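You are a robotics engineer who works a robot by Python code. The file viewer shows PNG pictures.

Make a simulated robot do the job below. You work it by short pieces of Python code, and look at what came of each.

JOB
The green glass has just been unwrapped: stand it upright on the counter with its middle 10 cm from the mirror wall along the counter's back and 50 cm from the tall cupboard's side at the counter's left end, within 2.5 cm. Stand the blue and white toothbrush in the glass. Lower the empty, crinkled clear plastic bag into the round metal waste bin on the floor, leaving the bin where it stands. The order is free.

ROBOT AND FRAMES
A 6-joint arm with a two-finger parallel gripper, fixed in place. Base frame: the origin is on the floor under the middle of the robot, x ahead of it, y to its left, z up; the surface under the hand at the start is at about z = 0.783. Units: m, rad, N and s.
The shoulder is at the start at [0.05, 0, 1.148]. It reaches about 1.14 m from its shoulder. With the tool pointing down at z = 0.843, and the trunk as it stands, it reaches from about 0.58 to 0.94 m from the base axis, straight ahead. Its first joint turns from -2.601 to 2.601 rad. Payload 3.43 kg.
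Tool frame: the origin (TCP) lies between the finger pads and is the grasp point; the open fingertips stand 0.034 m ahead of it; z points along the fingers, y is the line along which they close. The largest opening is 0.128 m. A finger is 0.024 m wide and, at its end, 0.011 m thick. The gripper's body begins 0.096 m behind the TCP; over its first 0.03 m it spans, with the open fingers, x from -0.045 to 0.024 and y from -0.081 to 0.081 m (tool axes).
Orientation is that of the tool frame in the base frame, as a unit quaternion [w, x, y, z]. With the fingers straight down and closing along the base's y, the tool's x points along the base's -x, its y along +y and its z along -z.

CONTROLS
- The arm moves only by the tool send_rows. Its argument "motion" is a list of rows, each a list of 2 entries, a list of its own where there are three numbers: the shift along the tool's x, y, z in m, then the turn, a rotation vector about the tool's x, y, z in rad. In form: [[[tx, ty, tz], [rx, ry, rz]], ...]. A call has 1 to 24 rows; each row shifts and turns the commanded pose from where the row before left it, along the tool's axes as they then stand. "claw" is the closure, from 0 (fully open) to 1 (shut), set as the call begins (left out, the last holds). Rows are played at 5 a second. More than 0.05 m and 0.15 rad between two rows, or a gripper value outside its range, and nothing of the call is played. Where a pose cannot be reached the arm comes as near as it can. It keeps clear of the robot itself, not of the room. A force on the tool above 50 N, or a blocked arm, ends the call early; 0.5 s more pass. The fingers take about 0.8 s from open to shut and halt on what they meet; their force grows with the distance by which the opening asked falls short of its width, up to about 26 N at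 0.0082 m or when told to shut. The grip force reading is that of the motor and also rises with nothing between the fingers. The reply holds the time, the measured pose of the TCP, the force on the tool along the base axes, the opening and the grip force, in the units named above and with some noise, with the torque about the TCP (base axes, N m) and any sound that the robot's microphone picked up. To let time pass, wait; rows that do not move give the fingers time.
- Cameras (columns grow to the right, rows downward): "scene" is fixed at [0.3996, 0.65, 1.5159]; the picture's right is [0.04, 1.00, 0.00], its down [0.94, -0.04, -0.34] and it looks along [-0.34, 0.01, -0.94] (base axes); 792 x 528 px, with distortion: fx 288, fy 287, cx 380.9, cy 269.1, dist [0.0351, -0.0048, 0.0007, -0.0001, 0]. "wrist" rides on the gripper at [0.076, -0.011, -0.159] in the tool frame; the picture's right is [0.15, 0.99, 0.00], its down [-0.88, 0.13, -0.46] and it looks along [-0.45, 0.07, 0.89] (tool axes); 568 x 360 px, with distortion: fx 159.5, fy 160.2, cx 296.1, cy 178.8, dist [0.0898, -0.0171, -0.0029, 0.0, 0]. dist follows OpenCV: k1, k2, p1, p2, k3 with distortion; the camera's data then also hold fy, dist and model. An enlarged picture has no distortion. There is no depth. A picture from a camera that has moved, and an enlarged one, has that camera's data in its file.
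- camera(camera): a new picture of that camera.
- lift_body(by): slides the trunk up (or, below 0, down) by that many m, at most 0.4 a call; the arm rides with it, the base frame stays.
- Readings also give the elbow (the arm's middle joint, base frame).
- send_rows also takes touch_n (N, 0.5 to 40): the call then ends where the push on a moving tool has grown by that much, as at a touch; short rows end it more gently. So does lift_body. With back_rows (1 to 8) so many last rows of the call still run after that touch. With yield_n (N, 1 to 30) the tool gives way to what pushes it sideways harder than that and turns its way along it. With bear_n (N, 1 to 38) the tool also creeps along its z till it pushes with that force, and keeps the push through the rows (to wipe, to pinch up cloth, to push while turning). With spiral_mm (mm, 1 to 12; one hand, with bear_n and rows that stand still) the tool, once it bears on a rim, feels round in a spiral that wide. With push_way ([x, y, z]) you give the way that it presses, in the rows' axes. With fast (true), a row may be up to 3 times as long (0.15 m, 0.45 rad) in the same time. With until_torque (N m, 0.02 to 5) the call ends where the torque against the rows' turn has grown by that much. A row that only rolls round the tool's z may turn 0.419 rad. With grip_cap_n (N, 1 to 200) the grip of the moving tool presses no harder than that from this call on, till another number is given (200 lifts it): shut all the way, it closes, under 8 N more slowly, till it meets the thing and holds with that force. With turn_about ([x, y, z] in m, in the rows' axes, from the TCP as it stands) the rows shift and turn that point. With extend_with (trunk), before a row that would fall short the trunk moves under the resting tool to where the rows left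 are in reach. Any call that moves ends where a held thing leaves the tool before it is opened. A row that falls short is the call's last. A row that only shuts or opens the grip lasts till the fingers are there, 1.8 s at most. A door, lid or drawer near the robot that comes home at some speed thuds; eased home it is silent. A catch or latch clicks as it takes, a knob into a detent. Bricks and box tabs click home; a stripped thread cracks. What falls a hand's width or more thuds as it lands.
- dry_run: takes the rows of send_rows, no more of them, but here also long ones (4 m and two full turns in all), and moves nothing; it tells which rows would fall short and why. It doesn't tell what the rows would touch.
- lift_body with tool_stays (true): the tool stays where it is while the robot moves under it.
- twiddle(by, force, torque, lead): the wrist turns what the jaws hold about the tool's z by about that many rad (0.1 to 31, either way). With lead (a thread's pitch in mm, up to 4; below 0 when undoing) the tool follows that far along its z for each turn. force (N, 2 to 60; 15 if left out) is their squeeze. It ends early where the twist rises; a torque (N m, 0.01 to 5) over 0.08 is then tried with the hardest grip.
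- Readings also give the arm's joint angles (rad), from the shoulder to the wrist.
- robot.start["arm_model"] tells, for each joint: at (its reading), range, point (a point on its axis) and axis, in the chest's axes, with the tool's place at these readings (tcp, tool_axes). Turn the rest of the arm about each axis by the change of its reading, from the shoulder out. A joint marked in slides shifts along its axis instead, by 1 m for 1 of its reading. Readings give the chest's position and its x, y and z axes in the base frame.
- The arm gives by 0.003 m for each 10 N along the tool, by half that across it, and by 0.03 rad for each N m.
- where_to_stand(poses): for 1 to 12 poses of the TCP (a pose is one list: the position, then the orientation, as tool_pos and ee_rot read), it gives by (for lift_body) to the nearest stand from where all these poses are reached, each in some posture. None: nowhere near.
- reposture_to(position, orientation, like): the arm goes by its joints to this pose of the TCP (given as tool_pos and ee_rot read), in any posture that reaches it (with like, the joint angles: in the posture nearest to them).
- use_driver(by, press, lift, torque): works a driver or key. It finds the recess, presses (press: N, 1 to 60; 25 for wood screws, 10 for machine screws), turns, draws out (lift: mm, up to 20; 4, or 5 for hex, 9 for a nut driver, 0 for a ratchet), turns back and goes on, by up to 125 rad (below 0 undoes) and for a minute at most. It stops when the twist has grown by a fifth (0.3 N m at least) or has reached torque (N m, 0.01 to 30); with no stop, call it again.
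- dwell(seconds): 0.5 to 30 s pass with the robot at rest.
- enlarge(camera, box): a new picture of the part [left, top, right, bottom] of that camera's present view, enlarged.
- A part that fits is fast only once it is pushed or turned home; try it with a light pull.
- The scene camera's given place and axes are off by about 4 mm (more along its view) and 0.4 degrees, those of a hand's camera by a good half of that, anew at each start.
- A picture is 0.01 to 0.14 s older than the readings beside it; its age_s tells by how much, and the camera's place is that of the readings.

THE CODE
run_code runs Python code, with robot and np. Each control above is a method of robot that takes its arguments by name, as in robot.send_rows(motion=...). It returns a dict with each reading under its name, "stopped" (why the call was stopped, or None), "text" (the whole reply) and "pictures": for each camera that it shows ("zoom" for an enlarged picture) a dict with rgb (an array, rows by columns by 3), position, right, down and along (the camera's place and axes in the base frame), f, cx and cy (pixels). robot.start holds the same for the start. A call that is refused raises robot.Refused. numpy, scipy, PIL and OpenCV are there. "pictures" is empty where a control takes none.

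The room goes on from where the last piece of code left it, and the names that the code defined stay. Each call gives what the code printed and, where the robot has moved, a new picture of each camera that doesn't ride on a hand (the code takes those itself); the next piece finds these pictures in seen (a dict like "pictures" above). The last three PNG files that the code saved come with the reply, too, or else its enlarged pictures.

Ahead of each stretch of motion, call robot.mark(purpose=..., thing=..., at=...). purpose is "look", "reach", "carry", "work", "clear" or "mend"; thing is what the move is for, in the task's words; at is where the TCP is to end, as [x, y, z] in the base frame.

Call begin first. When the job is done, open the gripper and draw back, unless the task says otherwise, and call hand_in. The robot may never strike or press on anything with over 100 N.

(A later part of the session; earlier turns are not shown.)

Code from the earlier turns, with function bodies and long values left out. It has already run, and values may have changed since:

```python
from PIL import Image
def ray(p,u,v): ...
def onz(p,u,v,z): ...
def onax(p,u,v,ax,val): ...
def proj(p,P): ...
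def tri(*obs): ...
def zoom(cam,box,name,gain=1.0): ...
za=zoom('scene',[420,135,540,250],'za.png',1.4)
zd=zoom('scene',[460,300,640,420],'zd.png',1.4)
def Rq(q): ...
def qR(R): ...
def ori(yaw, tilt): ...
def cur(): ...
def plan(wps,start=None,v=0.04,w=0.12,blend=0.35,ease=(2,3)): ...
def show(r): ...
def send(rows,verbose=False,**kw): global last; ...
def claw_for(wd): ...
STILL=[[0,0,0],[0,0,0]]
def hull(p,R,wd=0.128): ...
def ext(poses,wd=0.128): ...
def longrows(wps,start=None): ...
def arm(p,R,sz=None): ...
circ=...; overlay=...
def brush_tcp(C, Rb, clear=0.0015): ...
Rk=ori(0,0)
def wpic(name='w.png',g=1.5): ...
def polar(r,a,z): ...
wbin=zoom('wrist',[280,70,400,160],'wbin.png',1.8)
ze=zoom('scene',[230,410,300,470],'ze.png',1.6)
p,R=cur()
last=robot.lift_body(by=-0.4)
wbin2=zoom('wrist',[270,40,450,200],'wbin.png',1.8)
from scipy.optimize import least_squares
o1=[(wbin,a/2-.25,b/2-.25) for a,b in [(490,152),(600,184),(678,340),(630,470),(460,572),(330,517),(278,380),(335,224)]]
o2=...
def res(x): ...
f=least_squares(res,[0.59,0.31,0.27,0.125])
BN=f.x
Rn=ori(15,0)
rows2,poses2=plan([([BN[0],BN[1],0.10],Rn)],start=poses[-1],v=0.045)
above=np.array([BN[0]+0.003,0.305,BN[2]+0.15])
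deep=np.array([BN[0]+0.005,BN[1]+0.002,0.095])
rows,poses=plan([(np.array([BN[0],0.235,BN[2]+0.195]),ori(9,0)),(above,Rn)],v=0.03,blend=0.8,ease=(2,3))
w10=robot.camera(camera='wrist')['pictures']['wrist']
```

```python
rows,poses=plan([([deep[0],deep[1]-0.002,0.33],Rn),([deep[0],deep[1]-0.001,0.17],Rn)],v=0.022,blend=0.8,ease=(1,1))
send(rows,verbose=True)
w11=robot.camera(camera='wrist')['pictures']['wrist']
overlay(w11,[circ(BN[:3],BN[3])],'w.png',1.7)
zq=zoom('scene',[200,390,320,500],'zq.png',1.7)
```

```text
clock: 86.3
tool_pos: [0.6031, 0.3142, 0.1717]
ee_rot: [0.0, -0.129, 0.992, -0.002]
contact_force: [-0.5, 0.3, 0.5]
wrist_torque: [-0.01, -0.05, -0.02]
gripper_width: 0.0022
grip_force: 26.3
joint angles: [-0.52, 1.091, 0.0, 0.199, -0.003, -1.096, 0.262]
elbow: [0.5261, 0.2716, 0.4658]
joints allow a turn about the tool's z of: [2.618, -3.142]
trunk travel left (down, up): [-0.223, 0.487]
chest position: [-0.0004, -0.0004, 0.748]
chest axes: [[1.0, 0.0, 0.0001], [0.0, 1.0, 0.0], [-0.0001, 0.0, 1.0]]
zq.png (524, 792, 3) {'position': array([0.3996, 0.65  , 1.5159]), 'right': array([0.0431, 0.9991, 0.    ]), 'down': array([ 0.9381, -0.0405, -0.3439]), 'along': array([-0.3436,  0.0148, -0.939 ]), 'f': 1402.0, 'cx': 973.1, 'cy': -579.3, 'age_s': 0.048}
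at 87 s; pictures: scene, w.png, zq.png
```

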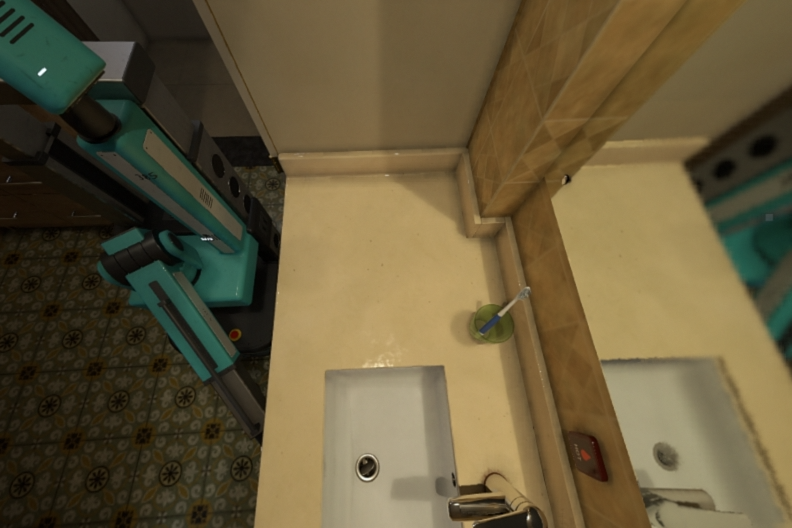

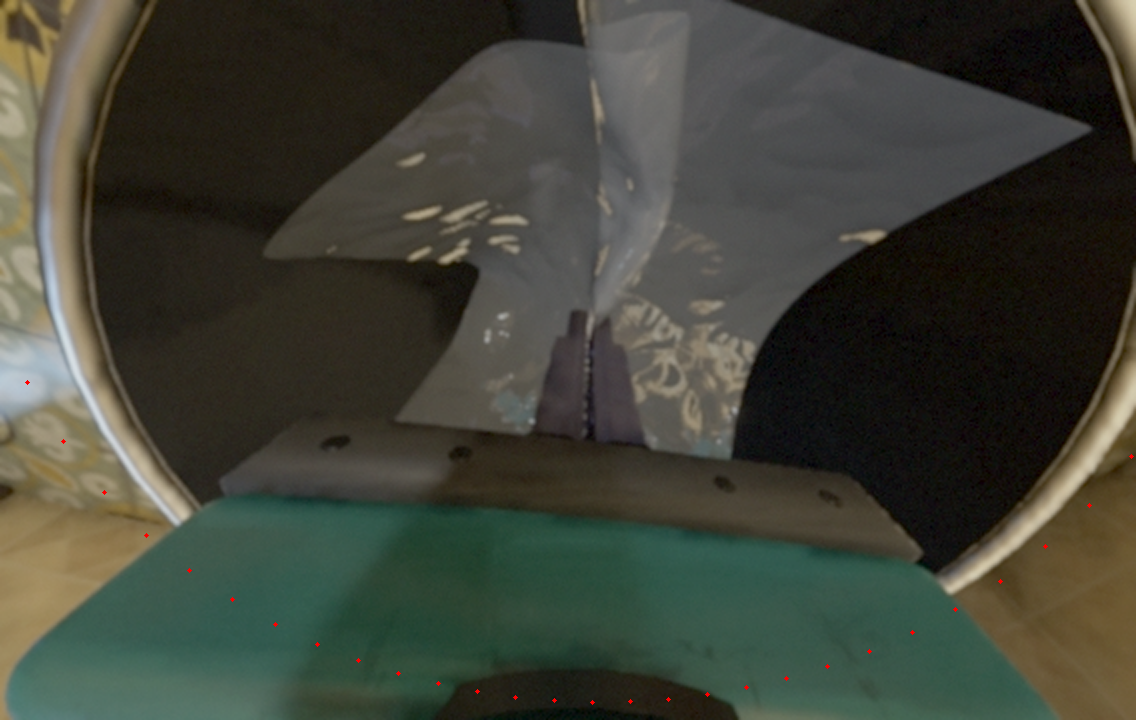

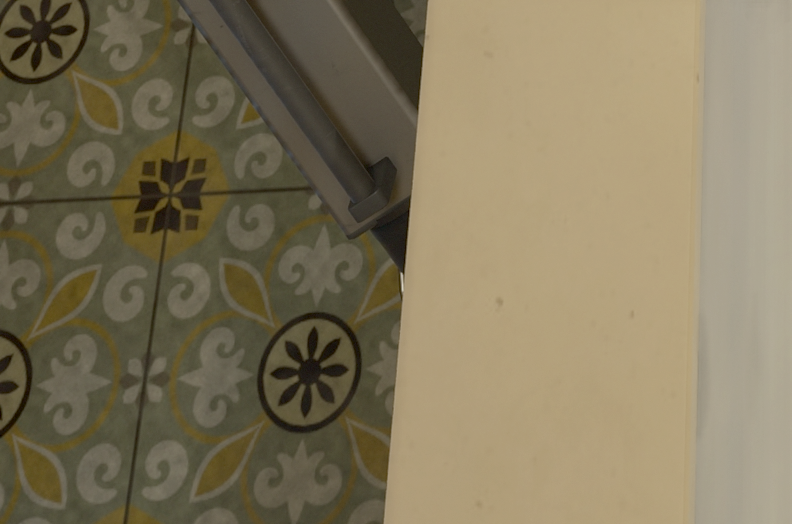

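```python
o3=[(w11,a/2-.25,b/2-.25) for a,b in [(115,10),(62,200),(95,390),(180,510),(960,578),(1100,430),(1120,25)]]
o4=[(w10,a/2-.25,b/2-.25) for a,b in [(607,123),(736,255),(475,255),(515,162),(700,165),(515,357),(690,355)]]
def res(x): return [np.linalg.norm(onz(p_,a,b,x[2])[:2]-x[:2])-x[3] for p_,a,b in o2+o3+o4]
f=least_squares(res,BN); print(f.x,np.round(f.fun,4)); BN2=f.x
deep=np.array([BN2[0]+0.004,BN2[1]+0.002,0.105])
cam=deep+Rn.apply([0.076,-0.011,-0.159]); print('camera',cam,np.hypot(*(cam[:2]-BN2[:2])))
if np.linalg.norm(BN2[:2]-BN[:2])<0.012:
    rows,poses=plan([(deep,Rn)],v=0.02,ease=(1,2))
    send(rows)
    w12=wpic(g=1.8)
```

```text
[0.6008 0.3194 0.2585 0.1253] [-0.0004 -0.0005  0.0005  0.0011 -0.0005  0.0011  0.0012 -0.0007 -0.0021
 -0.0014  0.0007  0.0007  0.0021 -0.0003 -0.0028  0.0022  0.0014 -0.0003
  0.0015  0.0012 -0.0015 -0.0033]
camera [0.5343 0.2911 0.264 ] 0.0723278054935817
{'stopped': None, 'clock': 89.5, 'tool_pos': [0.6033, 0.3218, 0.1026], 'ee_rot': [-0.001, -0.134, 0.991, 0.002], 'contact_force': [0.5, -0.7, -0.6], 'wrist_torque': [0.01, -0.01, 0.0], 'gripper_width': 0.0022, 'grip_force': 26.2, 'joint angles': [-0.525, 1.016, 0.0, 0.236, 0.005, -1.016, 0.255], 'chest position': [-0.0004, -0.0004, 0.748]}
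at 90 s; pictures: scene, w.png
```

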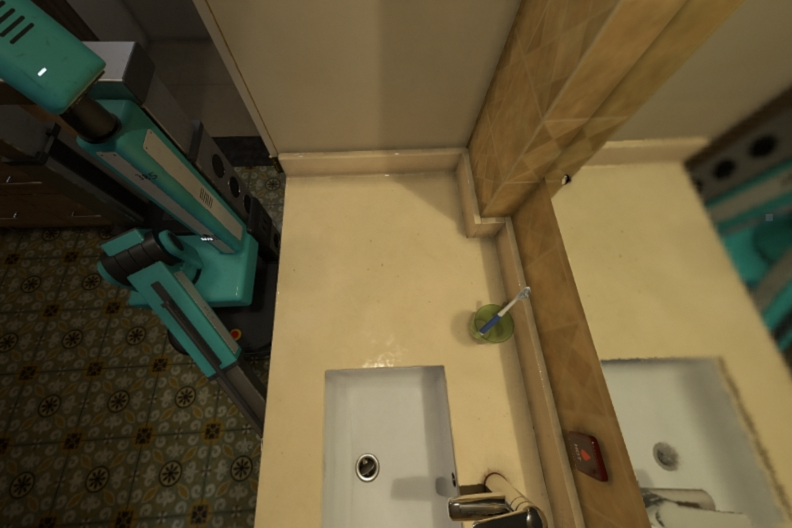

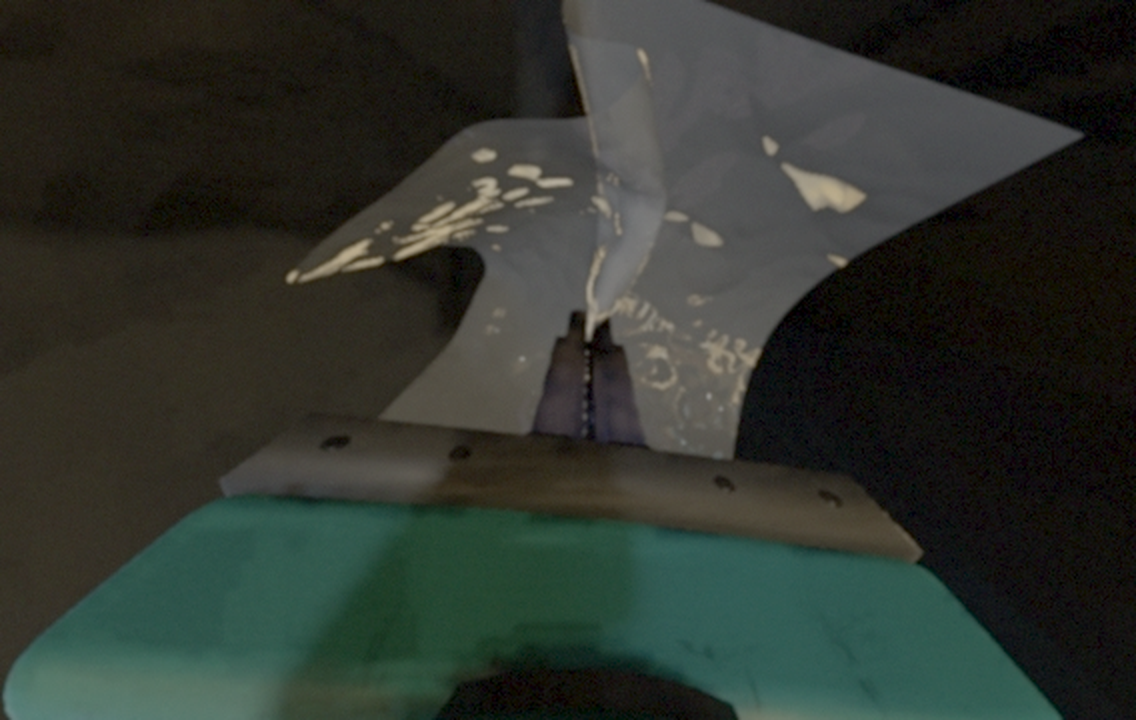

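```python
p,R=cur(); out=np.array([deep[0],0.312,0.345])
robot.mark(purpose='clear',thing='clear plastic bag',at=[float(x) for x in out])
send([STILL],claw=claw_for(0.085))
w13=wpic('w0.png',1.8)
rows,poses=plan([([deep[0],deep[1]-0.001,0.25],Rn),(out,Rn)],v=0.03,blend=0.8,ease=(3,1))
send(rows)
w14=robot.camera(camera='wrist')['pictures']['wrist']
overlay(w14,[circ(BN2[:3],BN2[3])],'w.png',1.8)
```

```text
{'stopped': None, 'clock': 91.1, 'tool_pos': [0.6047, 0.3229, 0.1032], 'ee_rot': [-0.001, -0.134, 0.991, 0.002], 'contact_force': [-0.8, -0.1, 0.4], 'wrist_torque': [-0.02, -0.01, -0.01], 'gripper_width': 0.0853, 'grip_force': 0.1, 'joint angles': [-0.525, 1.014, 0.0, 0.236, 0.003, -1.016, 0.255], 'chest position': [-0.0004, -0.0004, 0.748]}
{'stopped': None, 'clock': 93.7, 'tool_pos': [0.6035, 0.3126, 0.3452], 'ee_rot': [-0.001, -0.13, 0.992, -0.002], 'contact_force': [0.8, 0.5, 0.0], 'wrist_torque': [0.02, -0.02, 0.01], 'gripper_width': 0.0853, 'grip_force': 0.1, 'joint angles': [-0.515, 1.328, 0.0, 0.136, -0.003, -1.332, 0.255], 'chest position': [-0.0004, -0.0004, 0.748]}
at 94 s; pictures: scene, w0.png, w.png
```

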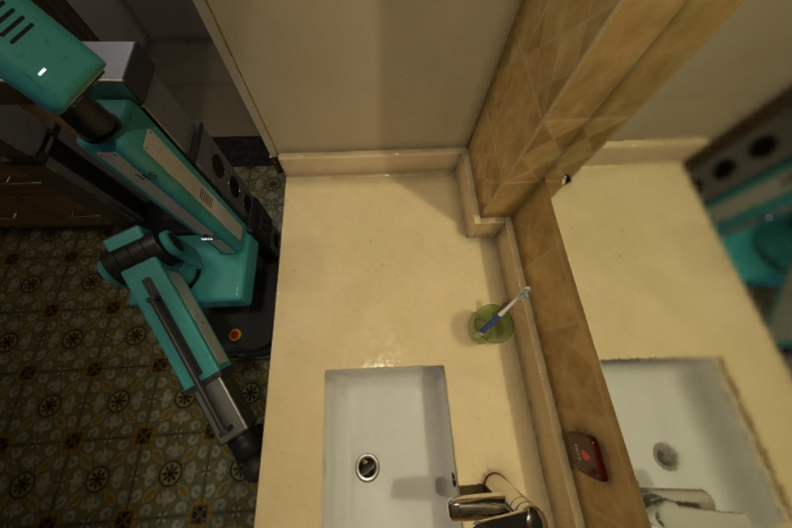

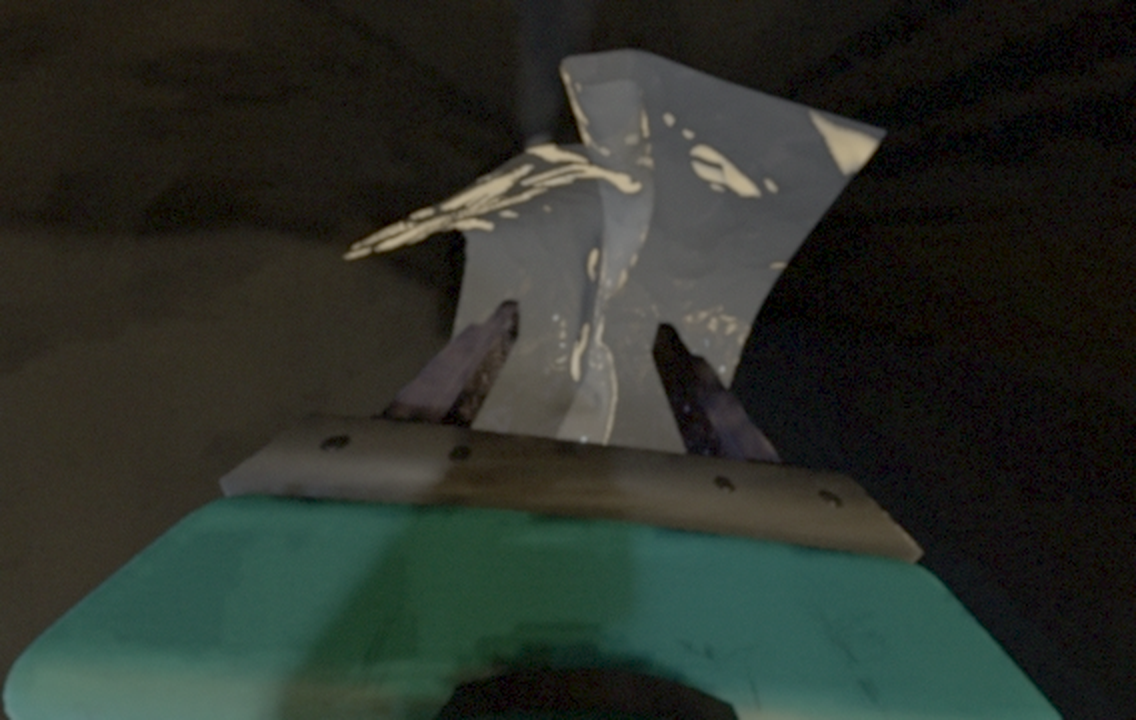

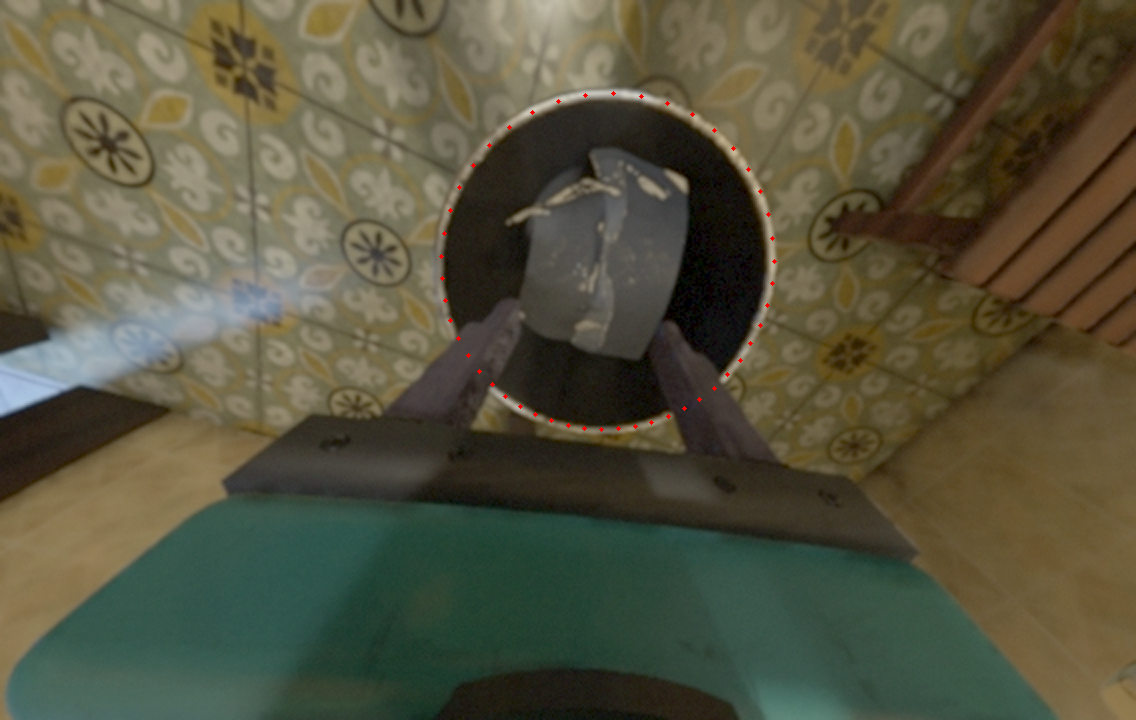

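```python
end=np.array([0.60,0.19,0.44])
rows,poses=plan([(end,Rn)],v=0.04,ease=(1,2))
robot.mark(purpose='clear',thing='round metal waste bin',at=[float(x) for x in end])
send(rows,claw=0.0)
zs=zoom('scene',[440,260,580,370],'zs.png',1.3)
overlay(zs,[circ([0.3046,0.9007,0.883],0.0425),circ([0.3046,0.9007,0.783],0.026)],'zs.png')
ze2=zoom('scene',[230,410,300,470],'ze.png',1.6)
w15=robot.camera(camera='wrist')['pictures']['wrist']
overlay(w15,[circ(BN2[:3],BN2[3])],'w.png',1.8)
cx_=onz(za,330,57,0.863)[0]; wy=onz(zd,319,0,0.863)[1]
print('from cupboard',0.3046-cx_,'from wall',wy-0.9007)
```

```text
{'stopped': None, 'clock': 95.2, 'tool_pos': [0.6011, 0.1901, 0.4376], 'ee_rot': [0.002, -0.131, 0.991, 0.0], 'contact_force': [-0.4, -0.7, 0.3], 'wrist_torque': [0.01, -0.01, -0.02], 'gripper_width': 0.1278, 'grip_force': 0.0, 'joint angles': [-0.332, 1.464, 0.0, 0.066, 0.0, -1.461, 0.07], 'chest position': [-0.0004, -0.0004, 0.748]}
zs.png (524, 792, 3) {'position': array([0.3996, 0.65  , 1.5159]), 'right': array([0.0431, 0.9991, 0.    ]), 'down': array([ 0.9381, -0.0405, -0.3439]), 'along': array([-0.3436,  0.0148, -0.939 ]), 'f': 1374.1, 'cx': -212.2, 'cy': 43.4, 'age_s': 0.052}
ze.png (524, 792, 3) {'position': array([0.3996, 0.65  , 1.5159]), 'right': array([0.0431, 0.9991, 0.    ]), 'down': array([ 0.9381, -0.0405, -0.3439]), 'along': array([-0.3436,  0.0148, -0.939 ]), 'f': 2561.6, 'cx': 1408.9, 'cy': -1235.8, 'age_s': 0.052}
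from cupboard 0.5015223913922675 from wall 0.10031941055882465
at 95 s; pictures: scene, zs.png, ze.png, w.png
```

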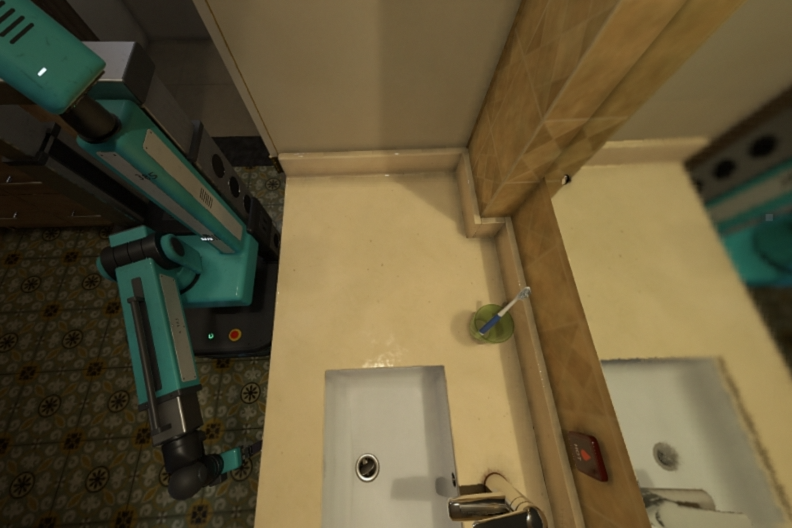

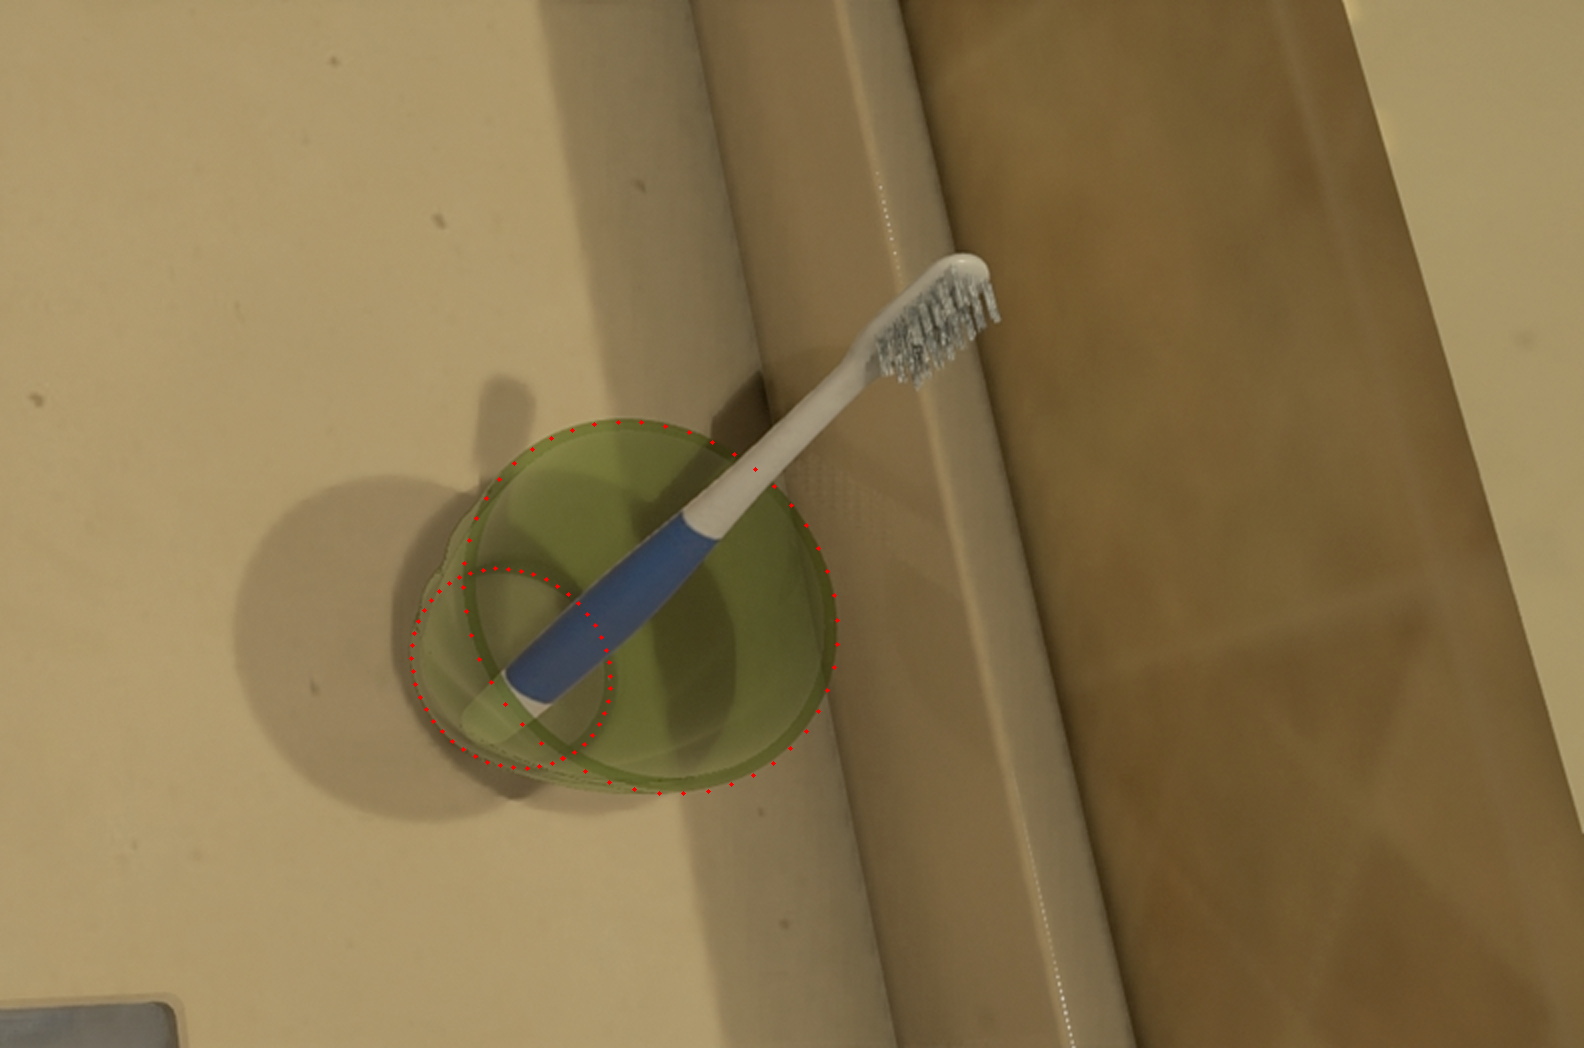

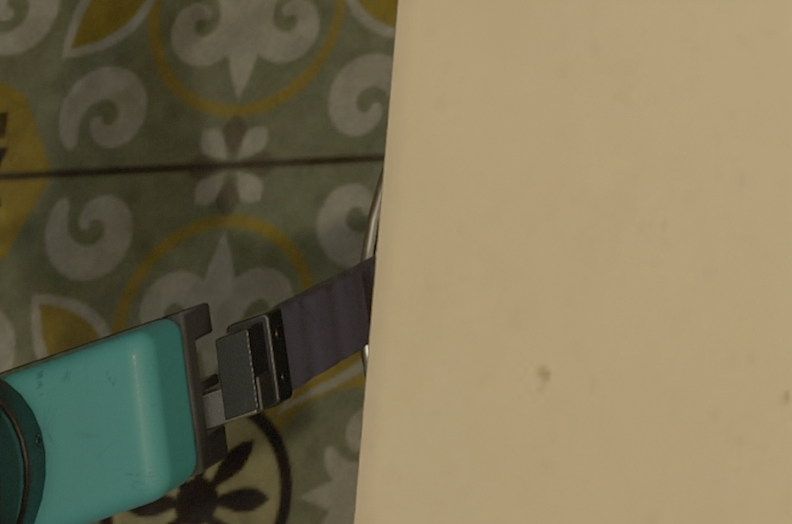

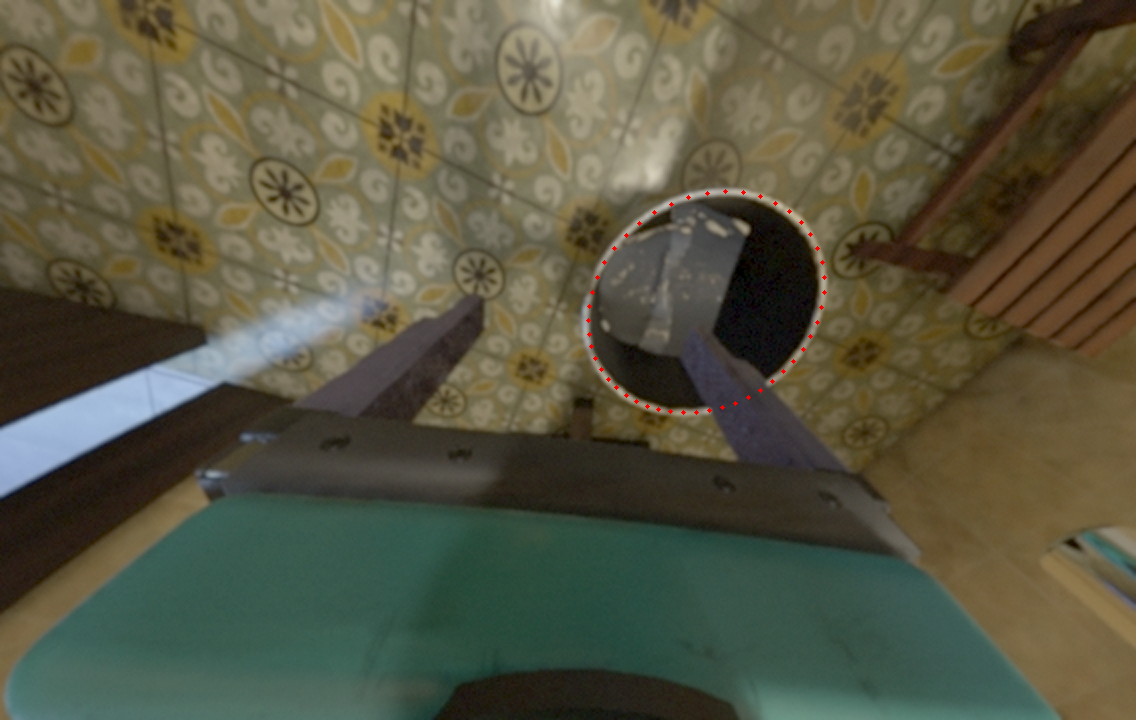

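Request:
hand_in()

```text
Handed in.
```

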